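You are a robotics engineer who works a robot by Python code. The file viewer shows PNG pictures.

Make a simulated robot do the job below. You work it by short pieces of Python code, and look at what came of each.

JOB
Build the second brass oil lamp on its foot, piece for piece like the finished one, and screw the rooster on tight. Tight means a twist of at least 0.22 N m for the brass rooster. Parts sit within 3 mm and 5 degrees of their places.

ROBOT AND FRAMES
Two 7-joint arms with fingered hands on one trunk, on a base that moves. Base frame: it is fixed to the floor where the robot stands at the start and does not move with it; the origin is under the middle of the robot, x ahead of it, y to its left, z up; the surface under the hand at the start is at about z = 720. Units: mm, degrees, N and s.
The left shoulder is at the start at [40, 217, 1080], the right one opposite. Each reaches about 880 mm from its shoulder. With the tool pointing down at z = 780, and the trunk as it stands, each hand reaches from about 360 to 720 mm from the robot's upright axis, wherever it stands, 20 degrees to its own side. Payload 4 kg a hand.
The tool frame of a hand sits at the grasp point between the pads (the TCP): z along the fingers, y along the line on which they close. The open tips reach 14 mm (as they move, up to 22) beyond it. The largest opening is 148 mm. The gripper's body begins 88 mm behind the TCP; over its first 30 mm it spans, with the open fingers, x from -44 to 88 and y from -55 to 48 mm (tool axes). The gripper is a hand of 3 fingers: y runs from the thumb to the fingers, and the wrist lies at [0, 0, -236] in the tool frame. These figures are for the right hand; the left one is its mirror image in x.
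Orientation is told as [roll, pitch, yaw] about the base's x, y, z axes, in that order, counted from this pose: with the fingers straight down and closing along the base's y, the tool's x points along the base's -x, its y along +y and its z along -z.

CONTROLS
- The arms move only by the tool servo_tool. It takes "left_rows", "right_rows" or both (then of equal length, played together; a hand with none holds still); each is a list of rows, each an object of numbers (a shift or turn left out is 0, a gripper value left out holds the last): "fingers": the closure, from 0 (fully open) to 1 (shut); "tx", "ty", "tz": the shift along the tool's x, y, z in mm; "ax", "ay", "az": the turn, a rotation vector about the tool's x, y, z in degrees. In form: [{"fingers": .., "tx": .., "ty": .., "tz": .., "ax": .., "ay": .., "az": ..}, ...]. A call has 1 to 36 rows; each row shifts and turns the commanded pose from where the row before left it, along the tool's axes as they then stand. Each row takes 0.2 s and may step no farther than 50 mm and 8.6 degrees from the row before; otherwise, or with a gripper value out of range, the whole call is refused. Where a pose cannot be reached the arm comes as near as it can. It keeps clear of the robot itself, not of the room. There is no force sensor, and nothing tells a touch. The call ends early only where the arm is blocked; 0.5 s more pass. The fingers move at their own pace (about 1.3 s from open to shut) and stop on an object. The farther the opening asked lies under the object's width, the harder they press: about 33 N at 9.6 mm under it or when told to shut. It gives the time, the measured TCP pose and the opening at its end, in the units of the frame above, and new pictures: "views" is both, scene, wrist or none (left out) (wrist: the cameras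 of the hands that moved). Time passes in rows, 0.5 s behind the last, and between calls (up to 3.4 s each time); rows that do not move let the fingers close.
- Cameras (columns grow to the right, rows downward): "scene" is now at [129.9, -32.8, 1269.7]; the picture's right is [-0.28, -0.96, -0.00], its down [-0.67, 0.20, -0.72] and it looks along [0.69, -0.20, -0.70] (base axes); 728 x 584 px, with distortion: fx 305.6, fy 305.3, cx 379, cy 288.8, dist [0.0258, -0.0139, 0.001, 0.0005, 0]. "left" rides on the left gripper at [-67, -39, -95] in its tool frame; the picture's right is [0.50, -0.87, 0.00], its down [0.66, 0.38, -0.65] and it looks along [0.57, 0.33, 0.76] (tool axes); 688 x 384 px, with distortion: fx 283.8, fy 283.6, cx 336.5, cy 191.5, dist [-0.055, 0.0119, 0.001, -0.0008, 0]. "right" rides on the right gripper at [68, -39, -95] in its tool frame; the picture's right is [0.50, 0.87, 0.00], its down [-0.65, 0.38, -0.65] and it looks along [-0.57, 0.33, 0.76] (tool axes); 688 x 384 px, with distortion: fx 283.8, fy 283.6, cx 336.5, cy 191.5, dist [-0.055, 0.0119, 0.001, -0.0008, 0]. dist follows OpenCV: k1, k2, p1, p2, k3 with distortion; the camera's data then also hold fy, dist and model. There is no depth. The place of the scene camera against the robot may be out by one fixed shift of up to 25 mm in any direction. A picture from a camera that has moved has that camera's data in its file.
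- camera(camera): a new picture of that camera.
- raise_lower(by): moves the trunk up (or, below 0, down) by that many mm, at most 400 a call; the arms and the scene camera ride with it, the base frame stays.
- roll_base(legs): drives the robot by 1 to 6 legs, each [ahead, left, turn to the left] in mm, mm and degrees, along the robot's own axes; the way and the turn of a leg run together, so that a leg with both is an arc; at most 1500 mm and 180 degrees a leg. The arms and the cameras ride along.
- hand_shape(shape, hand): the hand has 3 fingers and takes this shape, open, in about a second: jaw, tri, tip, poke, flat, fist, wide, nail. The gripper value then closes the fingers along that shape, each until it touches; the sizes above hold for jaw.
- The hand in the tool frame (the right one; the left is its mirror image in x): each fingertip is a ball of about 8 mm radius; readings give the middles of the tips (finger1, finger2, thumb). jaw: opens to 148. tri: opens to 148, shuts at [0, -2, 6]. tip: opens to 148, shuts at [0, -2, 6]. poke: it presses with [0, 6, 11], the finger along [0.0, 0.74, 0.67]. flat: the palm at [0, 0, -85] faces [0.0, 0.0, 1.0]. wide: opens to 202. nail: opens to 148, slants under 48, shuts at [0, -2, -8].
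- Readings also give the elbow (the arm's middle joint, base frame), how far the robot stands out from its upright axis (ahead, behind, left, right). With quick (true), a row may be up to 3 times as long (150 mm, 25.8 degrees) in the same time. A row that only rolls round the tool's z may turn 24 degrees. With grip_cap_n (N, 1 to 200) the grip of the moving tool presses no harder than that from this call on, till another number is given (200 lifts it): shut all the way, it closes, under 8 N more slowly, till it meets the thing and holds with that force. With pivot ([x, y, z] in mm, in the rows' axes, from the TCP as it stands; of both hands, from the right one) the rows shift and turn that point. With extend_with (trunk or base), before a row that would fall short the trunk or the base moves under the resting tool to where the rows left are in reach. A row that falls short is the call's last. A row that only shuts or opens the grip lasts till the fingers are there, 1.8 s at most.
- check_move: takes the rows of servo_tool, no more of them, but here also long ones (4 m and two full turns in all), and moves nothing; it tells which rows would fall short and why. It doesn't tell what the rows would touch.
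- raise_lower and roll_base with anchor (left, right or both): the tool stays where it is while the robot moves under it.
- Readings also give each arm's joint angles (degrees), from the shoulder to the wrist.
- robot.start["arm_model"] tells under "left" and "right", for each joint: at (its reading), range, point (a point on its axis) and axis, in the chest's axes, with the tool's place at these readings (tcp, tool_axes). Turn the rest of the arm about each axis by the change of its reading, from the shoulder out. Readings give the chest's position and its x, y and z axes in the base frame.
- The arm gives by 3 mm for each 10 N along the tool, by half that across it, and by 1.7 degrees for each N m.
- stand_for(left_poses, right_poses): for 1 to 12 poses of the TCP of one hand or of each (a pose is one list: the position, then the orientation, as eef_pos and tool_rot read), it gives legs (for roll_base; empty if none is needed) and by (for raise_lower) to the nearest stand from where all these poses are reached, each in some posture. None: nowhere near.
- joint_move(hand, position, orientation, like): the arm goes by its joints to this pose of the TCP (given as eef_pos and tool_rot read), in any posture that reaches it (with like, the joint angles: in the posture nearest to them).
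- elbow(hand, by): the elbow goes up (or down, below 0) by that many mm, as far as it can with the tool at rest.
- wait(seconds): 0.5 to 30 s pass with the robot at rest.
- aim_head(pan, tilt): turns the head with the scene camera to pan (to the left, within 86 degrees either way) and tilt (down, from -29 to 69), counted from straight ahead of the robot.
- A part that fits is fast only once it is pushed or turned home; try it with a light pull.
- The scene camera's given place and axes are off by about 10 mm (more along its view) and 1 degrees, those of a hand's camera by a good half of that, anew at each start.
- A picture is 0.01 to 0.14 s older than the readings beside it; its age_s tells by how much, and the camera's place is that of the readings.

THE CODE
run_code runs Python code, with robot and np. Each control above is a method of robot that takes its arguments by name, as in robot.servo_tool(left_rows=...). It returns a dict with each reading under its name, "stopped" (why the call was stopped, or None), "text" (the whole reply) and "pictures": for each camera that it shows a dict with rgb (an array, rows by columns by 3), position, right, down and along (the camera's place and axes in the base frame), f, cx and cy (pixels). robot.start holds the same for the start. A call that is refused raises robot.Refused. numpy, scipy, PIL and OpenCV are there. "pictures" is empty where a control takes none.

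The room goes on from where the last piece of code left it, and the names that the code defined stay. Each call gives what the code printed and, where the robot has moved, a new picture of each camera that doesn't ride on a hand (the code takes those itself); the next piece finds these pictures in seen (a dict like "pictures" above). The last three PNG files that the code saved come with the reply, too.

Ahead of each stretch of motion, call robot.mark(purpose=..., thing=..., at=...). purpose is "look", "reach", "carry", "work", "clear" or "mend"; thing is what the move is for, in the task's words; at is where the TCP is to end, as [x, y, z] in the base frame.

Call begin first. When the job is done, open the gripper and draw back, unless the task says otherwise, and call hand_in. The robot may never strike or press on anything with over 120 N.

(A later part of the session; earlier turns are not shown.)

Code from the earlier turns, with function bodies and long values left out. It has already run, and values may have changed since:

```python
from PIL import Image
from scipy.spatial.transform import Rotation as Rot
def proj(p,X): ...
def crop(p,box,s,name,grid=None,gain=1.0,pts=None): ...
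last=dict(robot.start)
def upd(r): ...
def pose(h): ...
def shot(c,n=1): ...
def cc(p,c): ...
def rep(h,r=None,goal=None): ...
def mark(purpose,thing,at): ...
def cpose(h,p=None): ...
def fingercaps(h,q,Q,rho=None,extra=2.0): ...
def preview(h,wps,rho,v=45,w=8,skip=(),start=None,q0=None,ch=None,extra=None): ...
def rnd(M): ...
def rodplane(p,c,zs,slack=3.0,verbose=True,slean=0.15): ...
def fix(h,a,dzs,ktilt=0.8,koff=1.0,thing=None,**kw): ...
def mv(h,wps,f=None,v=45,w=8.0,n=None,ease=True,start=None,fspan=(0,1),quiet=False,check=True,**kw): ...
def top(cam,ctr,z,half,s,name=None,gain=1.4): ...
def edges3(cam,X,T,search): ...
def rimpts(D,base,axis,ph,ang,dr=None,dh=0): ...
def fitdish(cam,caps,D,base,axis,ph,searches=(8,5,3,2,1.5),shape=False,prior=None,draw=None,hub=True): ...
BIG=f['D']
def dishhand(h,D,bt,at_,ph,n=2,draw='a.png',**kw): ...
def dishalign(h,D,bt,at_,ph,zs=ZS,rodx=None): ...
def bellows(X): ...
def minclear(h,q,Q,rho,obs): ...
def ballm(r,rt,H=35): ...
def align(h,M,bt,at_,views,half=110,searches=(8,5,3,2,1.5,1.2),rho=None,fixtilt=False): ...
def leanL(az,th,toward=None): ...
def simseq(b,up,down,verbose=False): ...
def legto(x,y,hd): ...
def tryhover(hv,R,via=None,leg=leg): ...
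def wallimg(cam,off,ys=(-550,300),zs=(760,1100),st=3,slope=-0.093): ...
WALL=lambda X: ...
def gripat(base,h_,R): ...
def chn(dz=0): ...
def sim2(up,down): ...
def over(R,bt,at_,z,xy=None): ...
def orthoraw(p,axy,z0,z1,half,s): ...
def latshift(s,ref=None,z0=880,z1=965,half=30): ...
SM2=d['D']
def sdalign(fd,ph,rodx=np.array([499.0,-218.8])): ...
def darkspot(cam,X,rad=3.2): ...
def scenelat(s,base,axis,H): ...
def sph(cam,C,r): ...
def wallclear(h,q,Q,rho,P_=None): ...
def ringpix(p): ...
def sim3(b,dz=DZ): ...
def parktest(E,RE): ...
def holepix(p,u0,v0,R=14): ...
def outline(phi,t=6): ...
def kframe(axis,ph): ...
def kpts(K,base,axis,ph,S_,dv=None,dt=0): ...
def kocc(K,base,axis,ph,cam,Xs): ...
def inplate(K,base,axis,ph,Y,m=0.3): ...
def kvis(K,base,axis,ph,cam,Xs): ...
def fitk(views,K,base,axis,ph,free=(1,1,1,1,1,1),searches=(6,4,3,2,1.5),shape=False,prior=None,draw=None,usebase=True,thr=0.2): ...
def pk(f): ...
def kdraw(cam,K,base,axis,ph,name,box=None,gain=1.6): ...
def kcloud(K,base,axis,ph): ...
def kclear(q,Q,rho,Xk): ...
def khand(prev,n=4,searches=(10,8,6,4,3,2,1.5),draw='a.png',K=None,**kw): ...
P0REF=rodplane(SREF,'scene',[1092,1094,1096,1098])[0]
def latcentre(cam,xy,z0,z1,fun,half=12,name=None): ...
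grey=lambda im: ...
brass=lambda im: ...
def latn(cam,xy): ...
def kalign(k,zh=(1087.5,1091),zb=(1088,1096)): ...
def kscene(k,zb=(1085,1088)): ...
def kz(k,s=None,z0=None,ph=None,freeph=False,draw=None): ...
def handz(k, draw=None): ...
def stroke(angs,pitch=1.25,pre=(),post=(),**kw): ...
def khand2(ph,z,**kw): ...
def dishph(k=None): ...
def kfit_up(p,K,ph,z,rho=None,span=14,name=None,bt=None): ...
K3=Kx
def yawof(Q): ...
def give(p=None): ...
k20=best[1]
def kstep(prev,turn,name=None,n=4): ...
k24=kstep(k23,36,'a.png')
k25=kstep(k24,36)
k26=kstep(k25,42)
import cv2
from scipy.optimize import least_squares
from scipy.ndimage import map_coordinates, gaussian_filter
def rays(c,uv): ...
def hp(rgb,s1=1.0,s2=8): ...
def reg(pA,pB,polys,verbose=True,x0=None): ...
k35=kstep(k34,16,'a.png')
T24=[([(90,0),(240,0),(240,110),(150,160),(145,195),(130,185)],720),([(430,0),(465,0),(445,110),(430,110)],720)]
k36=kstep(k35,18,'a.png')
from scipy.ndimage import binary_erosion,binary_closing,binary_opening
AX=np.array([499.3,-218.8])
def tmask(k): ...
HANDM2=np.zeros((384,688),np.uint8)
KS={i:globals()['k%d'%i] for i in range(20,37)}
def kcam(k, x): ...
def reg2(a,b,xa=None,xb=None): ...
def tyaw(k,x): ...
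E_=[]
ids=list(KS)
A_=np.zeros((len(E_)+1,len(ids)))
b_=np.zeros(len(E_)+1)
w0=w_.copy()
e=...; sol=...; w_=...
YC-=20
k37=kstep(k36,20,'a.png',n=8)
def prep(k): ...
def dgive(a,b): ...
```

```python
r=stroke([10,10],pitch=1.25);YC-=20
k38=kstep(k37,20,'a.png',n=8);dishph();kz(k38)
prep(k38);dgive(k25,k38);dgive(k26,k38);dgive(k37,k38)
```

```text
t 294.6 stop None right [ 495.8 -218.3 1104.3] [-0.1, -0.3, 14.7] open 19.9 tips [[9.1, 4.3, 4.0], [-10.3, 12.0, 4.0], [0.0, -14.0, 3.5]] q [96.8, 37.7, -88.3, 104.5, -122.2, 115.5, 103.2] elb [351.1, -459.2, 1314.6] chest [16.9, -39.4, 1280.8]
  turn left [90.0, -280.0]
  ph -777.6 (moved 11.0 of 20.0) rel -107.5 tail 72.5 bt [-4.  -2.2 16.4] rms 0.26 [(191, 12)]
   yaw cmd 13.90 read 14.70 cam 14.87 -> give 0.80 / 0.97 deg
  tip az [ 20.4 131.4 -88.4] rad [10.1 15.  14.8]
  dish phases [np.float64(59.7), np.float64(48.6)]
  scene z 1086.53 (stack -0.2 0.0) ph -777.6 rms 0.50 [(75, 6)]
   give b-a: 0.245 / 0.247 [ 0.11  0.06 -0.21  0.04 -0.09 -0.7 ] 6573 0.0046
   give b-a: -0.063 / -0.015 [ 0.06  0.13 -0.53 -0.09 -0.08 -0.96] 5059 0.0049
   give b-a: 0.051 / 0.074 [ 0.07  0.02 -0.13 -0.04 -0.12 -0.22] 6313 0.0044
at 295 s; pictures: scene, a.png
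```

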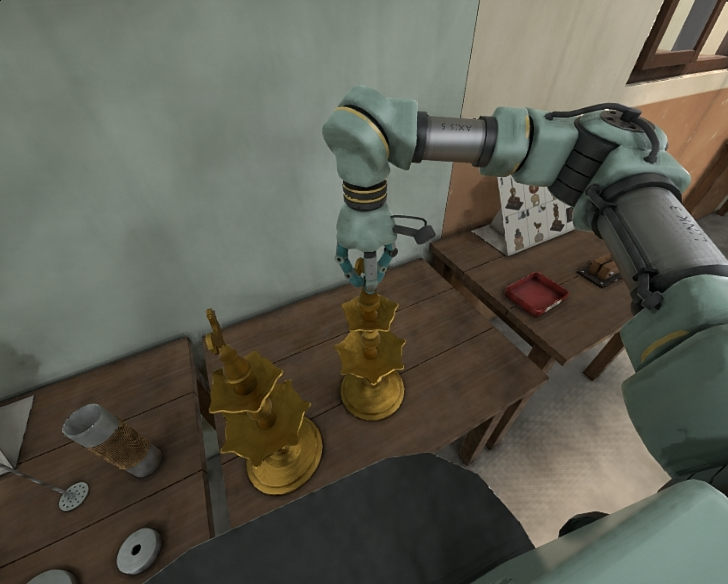

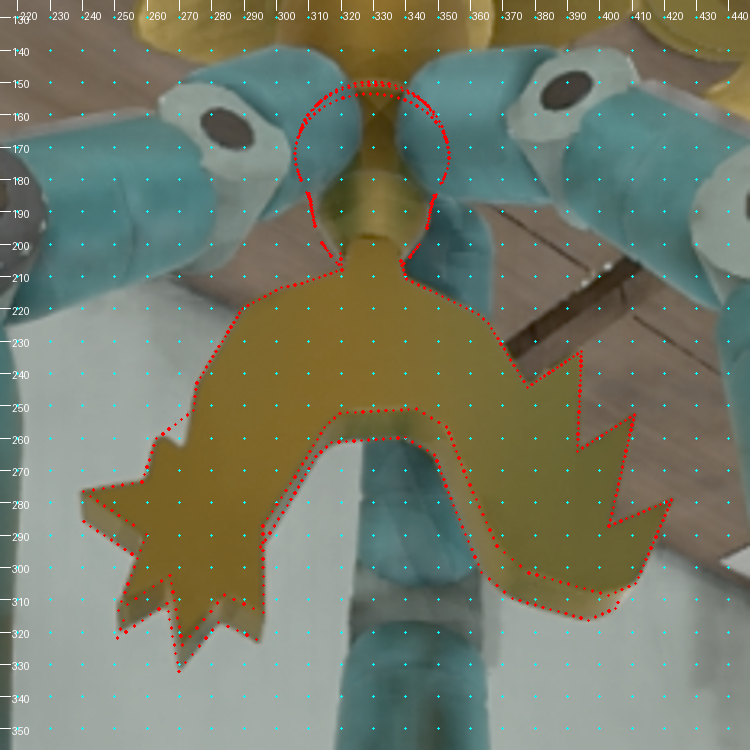

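```python
print(last['right_joint angles'],last['robot x, y, heading'],last['chest axes'])
s38=shot('scene',6)
mark('clear','brass rooster: let go',[498.5,-219,1099])
r=upd(robot.servo_tool(right_rows=[dict(fingers=0.6)]));rep('right',r);print(last['robot x, y, heading'],last['chest axes'])
kk=dict(k38);kk['bt']=np.array([-0.8,-1.,10.])
k39=kstep(kk,0,'a.png',n=8);dishph();kz(k39)
prep(k39);dgive(k38,k39);dgive(k25,k39);dgive(k26,k39)
Image.fromarray(np.hstack([k38['p']['rgb'],k39['p']['rgb']])).save('b.png')
```

```text
[96.8, 37.7, -88.3, 104.5, -122.2, 115.5, 103.2] [10.8, -36.9, -0.7] [[0.9999, -0.0119, -0.0034], [0.0119, 0.9999, 0.0009], [0.0034, -0.001, 1.0]]
t 295.9 stop None right [ 498.5 -218.9 1099.1] [-0.1, -0.1, 14.2] open 60.9 tips [[34.2, 18.9, 5.8], [-33.2, 18.6, 6.8], [0.5, -37.6, 6.6]] q [96.2, 37.7, -88.4, 104.4, -122.5, 115.2, 103.9] elb [352.3, -458.7, 1313.3] chest [19.0, -40.0, 1279.5]
[10.9, -36.9, -0.7] [[0.9999, -0.0118, -0.0053], [0.0118, 0.9999, 0.001], [0.0053, -0.0011, 1.0]]
  ph -776.4 (moved -1.3 of 0.0) rel -109.4 tail 70.6 bt [-1.3 -0.7 10.5] rms 0.33 [(194, 61)]
   yaw cmd 13.90 read 14.20 cam 14.22 -> give 0.30 / 0.32 deg
  tip az [ 29.3 151.1 -90. ] rad [38.7 38.5 37.6]
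  dish phases [np.float64(60.2), np.float64(48.8)]
  scene z 1086.14 (stack 0.0 -0.6) ph -776.4 rms 0.59 [(74, 11)]
   give b-a: -0.758 / -0.758 [-0.05  0.09  0.04  0.14 -0.04 -0.11] 11251 0.0032
   give b-a: -0.505 / -0.505 [ 0.05  0.04 -0.19  0.22 -0.15 -0.81] 5688 0.0052
   give b-a: -0.801 / -0.756 [ 0.03  0.13 -0.56  0.06 -0.12 -1.05] 5198 0.0048
at 296 s; pictures: scene, a.png, b.png
```

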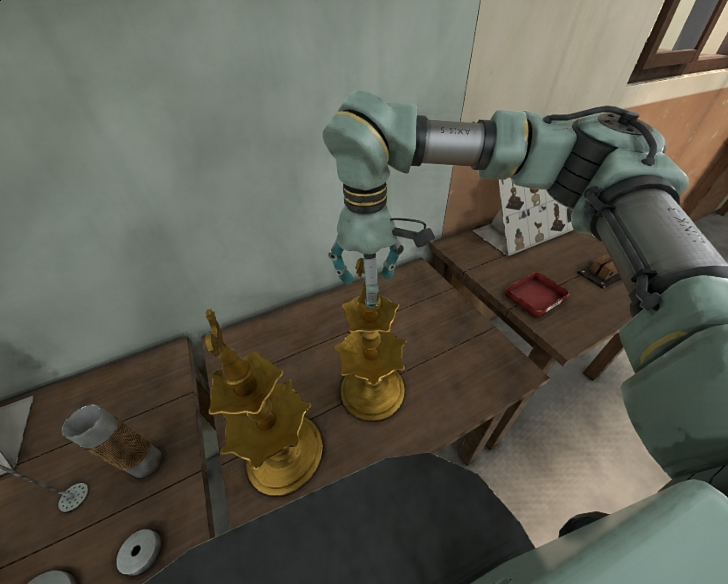

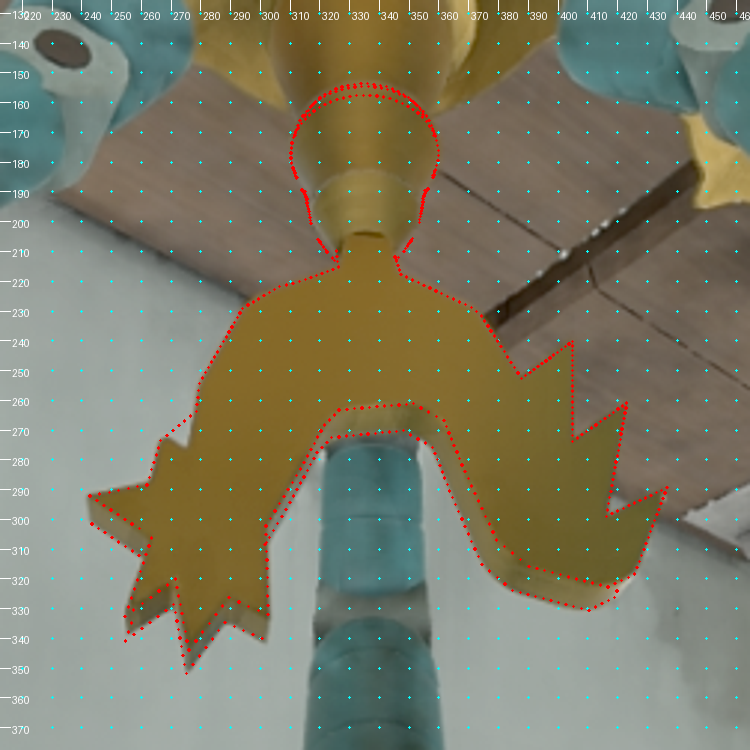

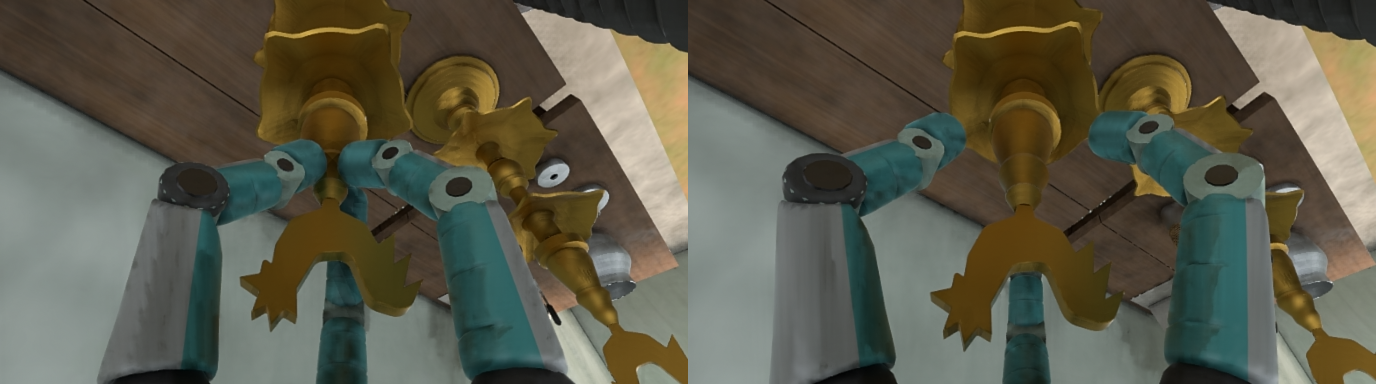

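```python
q,Q=pose('right')
D_=[(0,0,10),(0,0,22),(0,0,30),(0,0,32),(-8,-10,22),(-19,-24,10),(-22,-28,4),(-14,-18,0),(-5,-6,0)]
rows=[]
for i,d in enumerate(D_):
    t=Q.T@np.array(d,float);rows.append(dict(tx=float(t[0]),ty=float(t[1]),tz=float(t[2]),fingers=0.45))
end=q+np.sum(D_,0);c=robot.check_move(right_rows=rows);print(end,c['text'][:300])
assert 'every row is in reach' in c['text']
mark('clear','brass rooster: draw the hand back from the finished lamp',end)
r=upd(robot.servo_tool(right_rows=rows));rep('right',r)
s=shot('scene',10);crop(s,(170,225,450,505),4,'a.png',gain=1.3);p=shot('right',4);crop(p,(0,0,688,384),2,'b.png');
```

```text
[ 430.5 -304.9 1229.1] every row is in reach
right fingertips at the last pose, as now bent (base frame): [[394.0, -294.0, 1224.0], [459.0, -277.0, 1223.0], [441.0, -341.0, 1223.0]]
t 298.1 stop None right [ 431.8 -305.5 1228.2] [-0.1, -0.1, 14.2] open 80.7 tips [[41.8, 24.8, 5.0], [-41.9, 24.3, 5.1], [-0.2, -48.9, 5.4]] q [115.7, 51.4, -89.1, 110.8, -114.6, 130.2, 90.2] elb [270.2, -523.9, 1386.7] chest [18.7, -40.3, 1279.5]
at 298 s; pictures: scene, a.png, b.png
```

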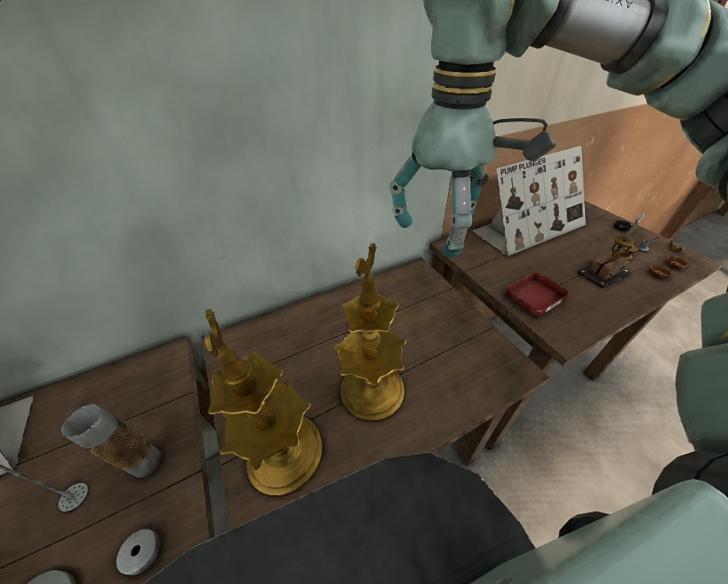

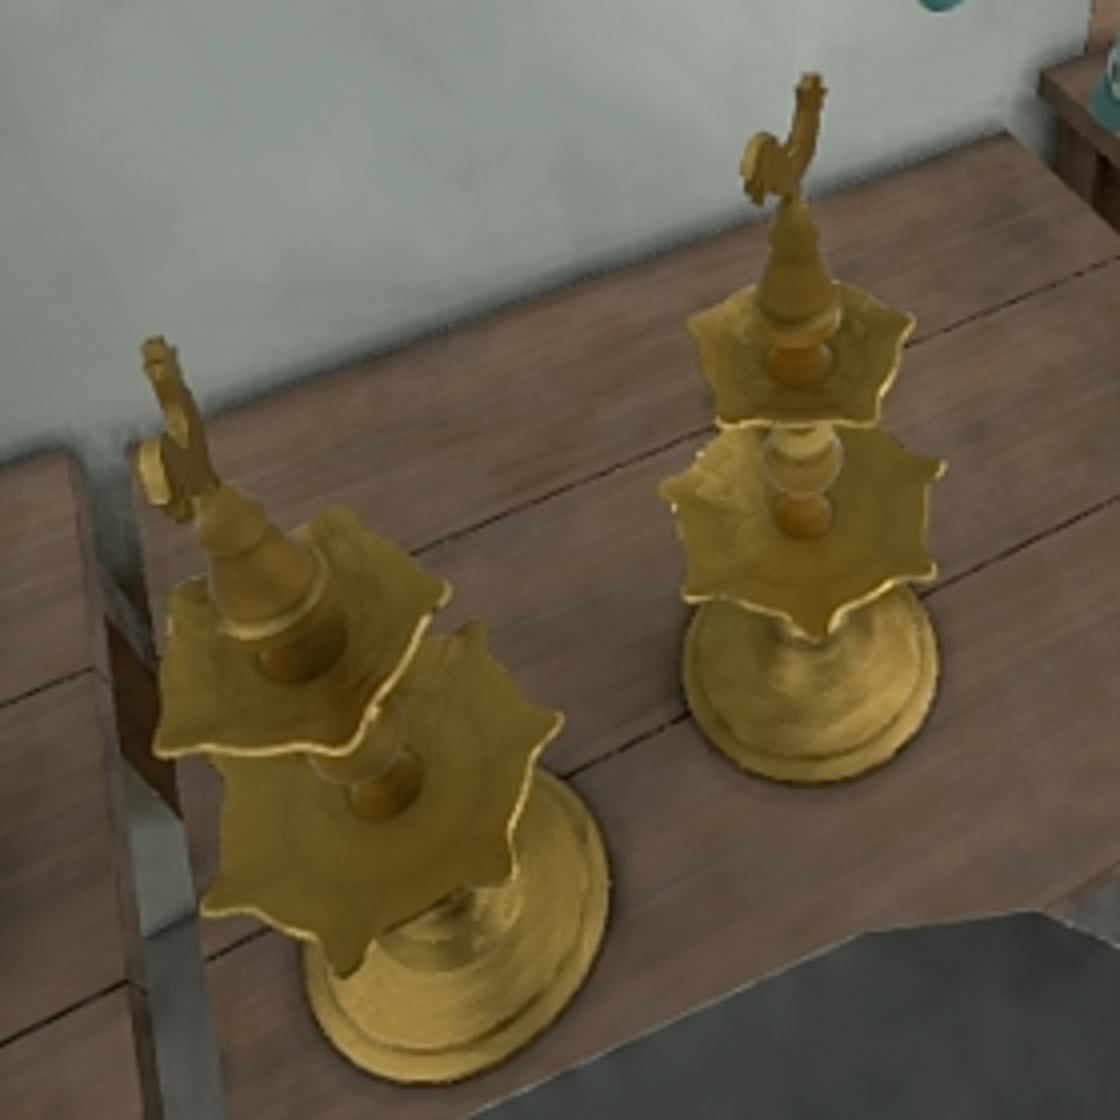

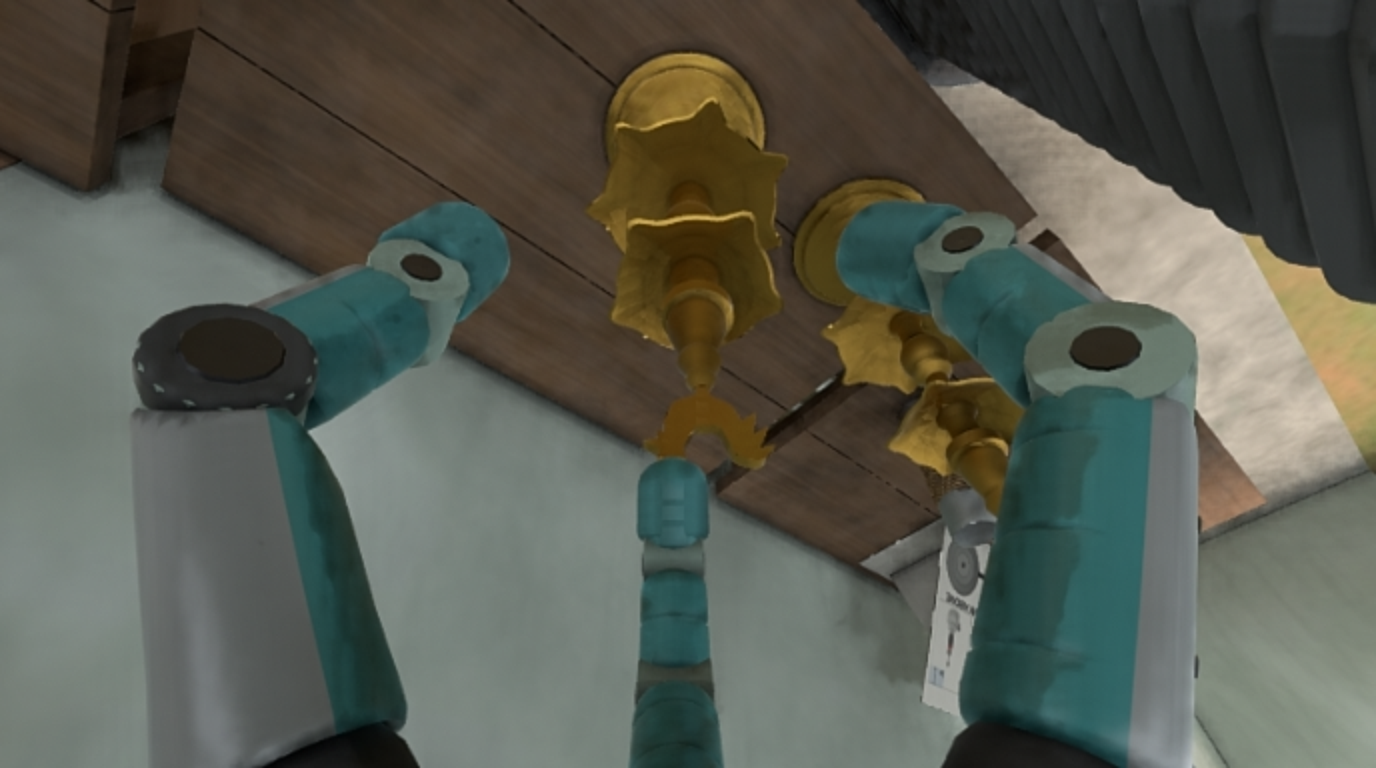

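```python
cs=cc(s,'scene');pl=shot('left',4)
ch=cc(p,'right');qr,Qr=cpose('right',p)
for nm,xy,ph in(('new',P0REF[:2],-56.4),('finished',np.array([439,17.]),-6)):
    n1=latn(cs,xy)
    g=fitk([(cs,[])],K3,np.r_[xy,1088],[0,0,1],ph,free=(0,0,1,0,0,1),searches=(8,6,4,3,2,1.5),usebase=True)
    o=[]
    for D,z,p0 in((BIG,875,60),(SM2,1002,48.6)):
        d=fitdish(cs,[],D,np.r_[xy,z],[0,0,1],p0,searches=(8,6,4,3,2,1.5),prior=np.array([.3,.3,5,.3,.3]),hub=False);o.append((d['base'].round(1).tolist(),round(float(d['ph']),1)))
    print(nm,'rooster z %.1f ph %.1f rms %.2f'%(g['base'][2],g['ph'],g['rms']),g['n'],o)
g=fitk([(cs,[]),(ch,fingercaps('right',qr,Qr))],K3,np.r_[P0REF[:2],1088],[0,0,1],-56.4,free=(1,1,1,1,1,1),searches=(8,6,4,3,2,1.5),usebase=True)
print('two views',g['base'].round(1),np.degrees(g['axis'][:2]).round(1),round(g['ph'],1),g['rms'],g['n'])
crop(pl,(0,0,688,384),2,'a.png',gain=1.2);crop(p,(270,10,420,250),4,'b.png',gain=1.4).rotate(180).save('b.png')
```

```text
new rooster z 1087.7 ph -53.9 rms 0.40 [(188, 70)] [([505.1, -217.9, 870.4], 60.4), ([512.1, -222.5, 988.3], 48.2)]
finished rooster z 1090.4 ph -2.9 rms 0.56 [(179, 51)] [([443.6, 19.5, 870.0], 58.6), ([446.9, 20.3, 993.7], 48.5)]
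two views [ 499.9 -218.6 1083.3] [1.9 0.4] -53.5 0.3091392996540552 [(181, 68), (161, 66)]
at 298 s; pictures: a.png, b.png
```

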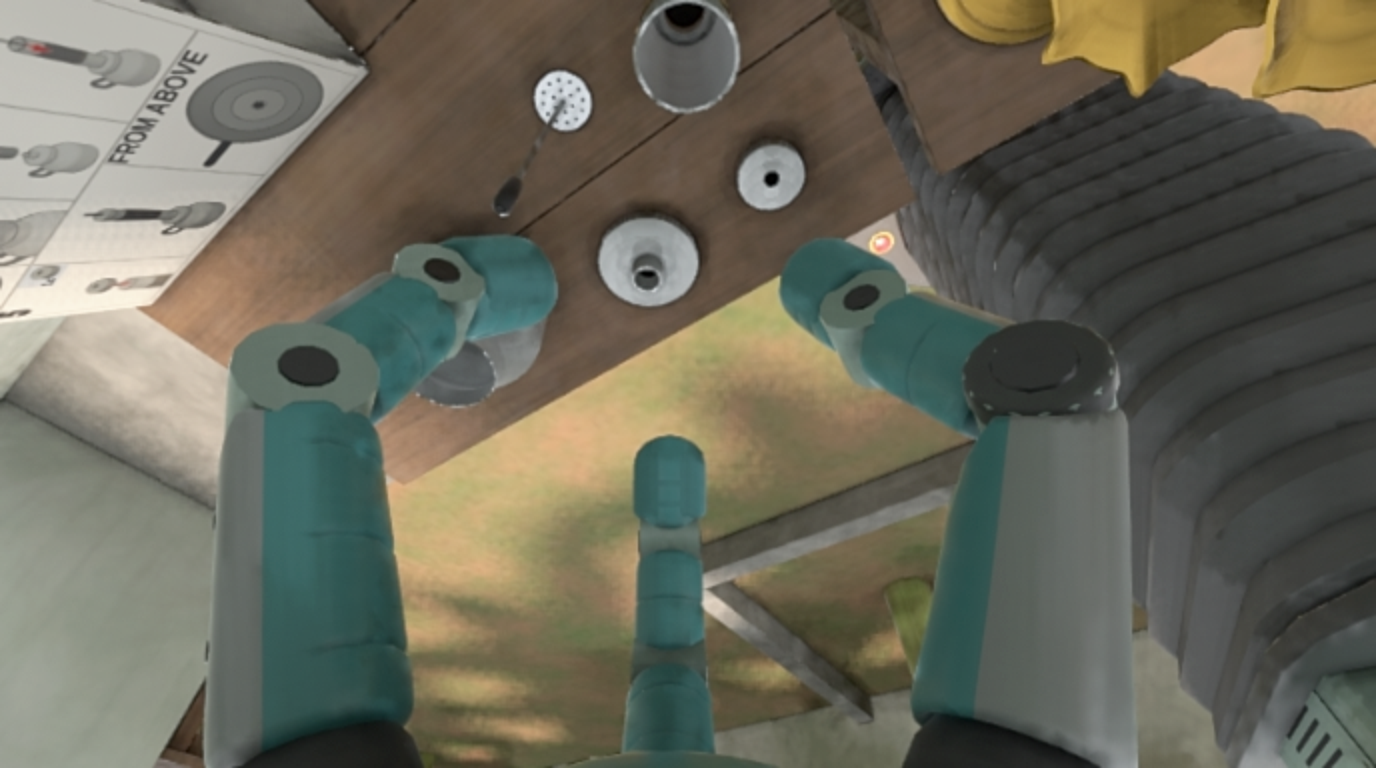

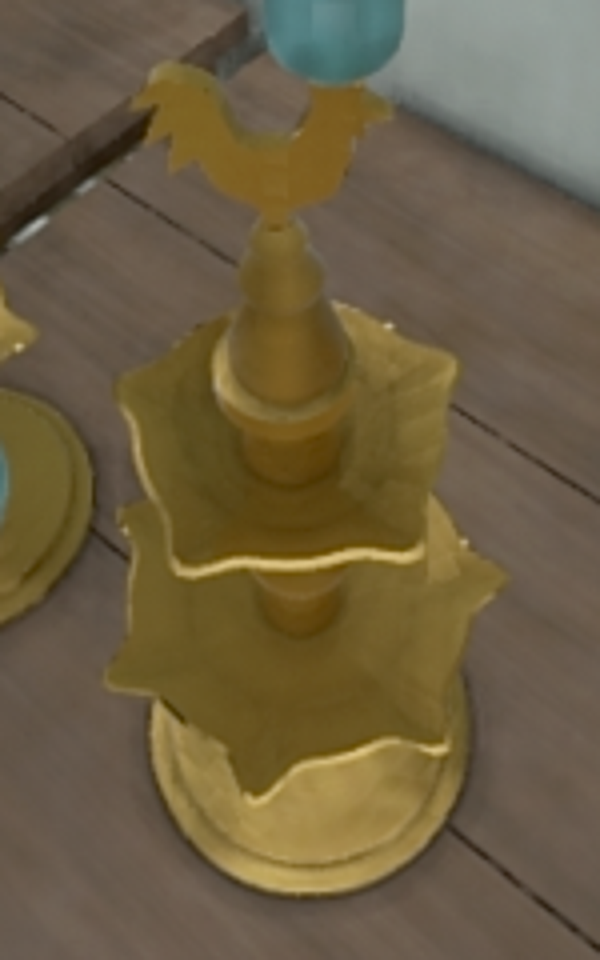

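Request:
hand_in()

```text
Handed in.
```

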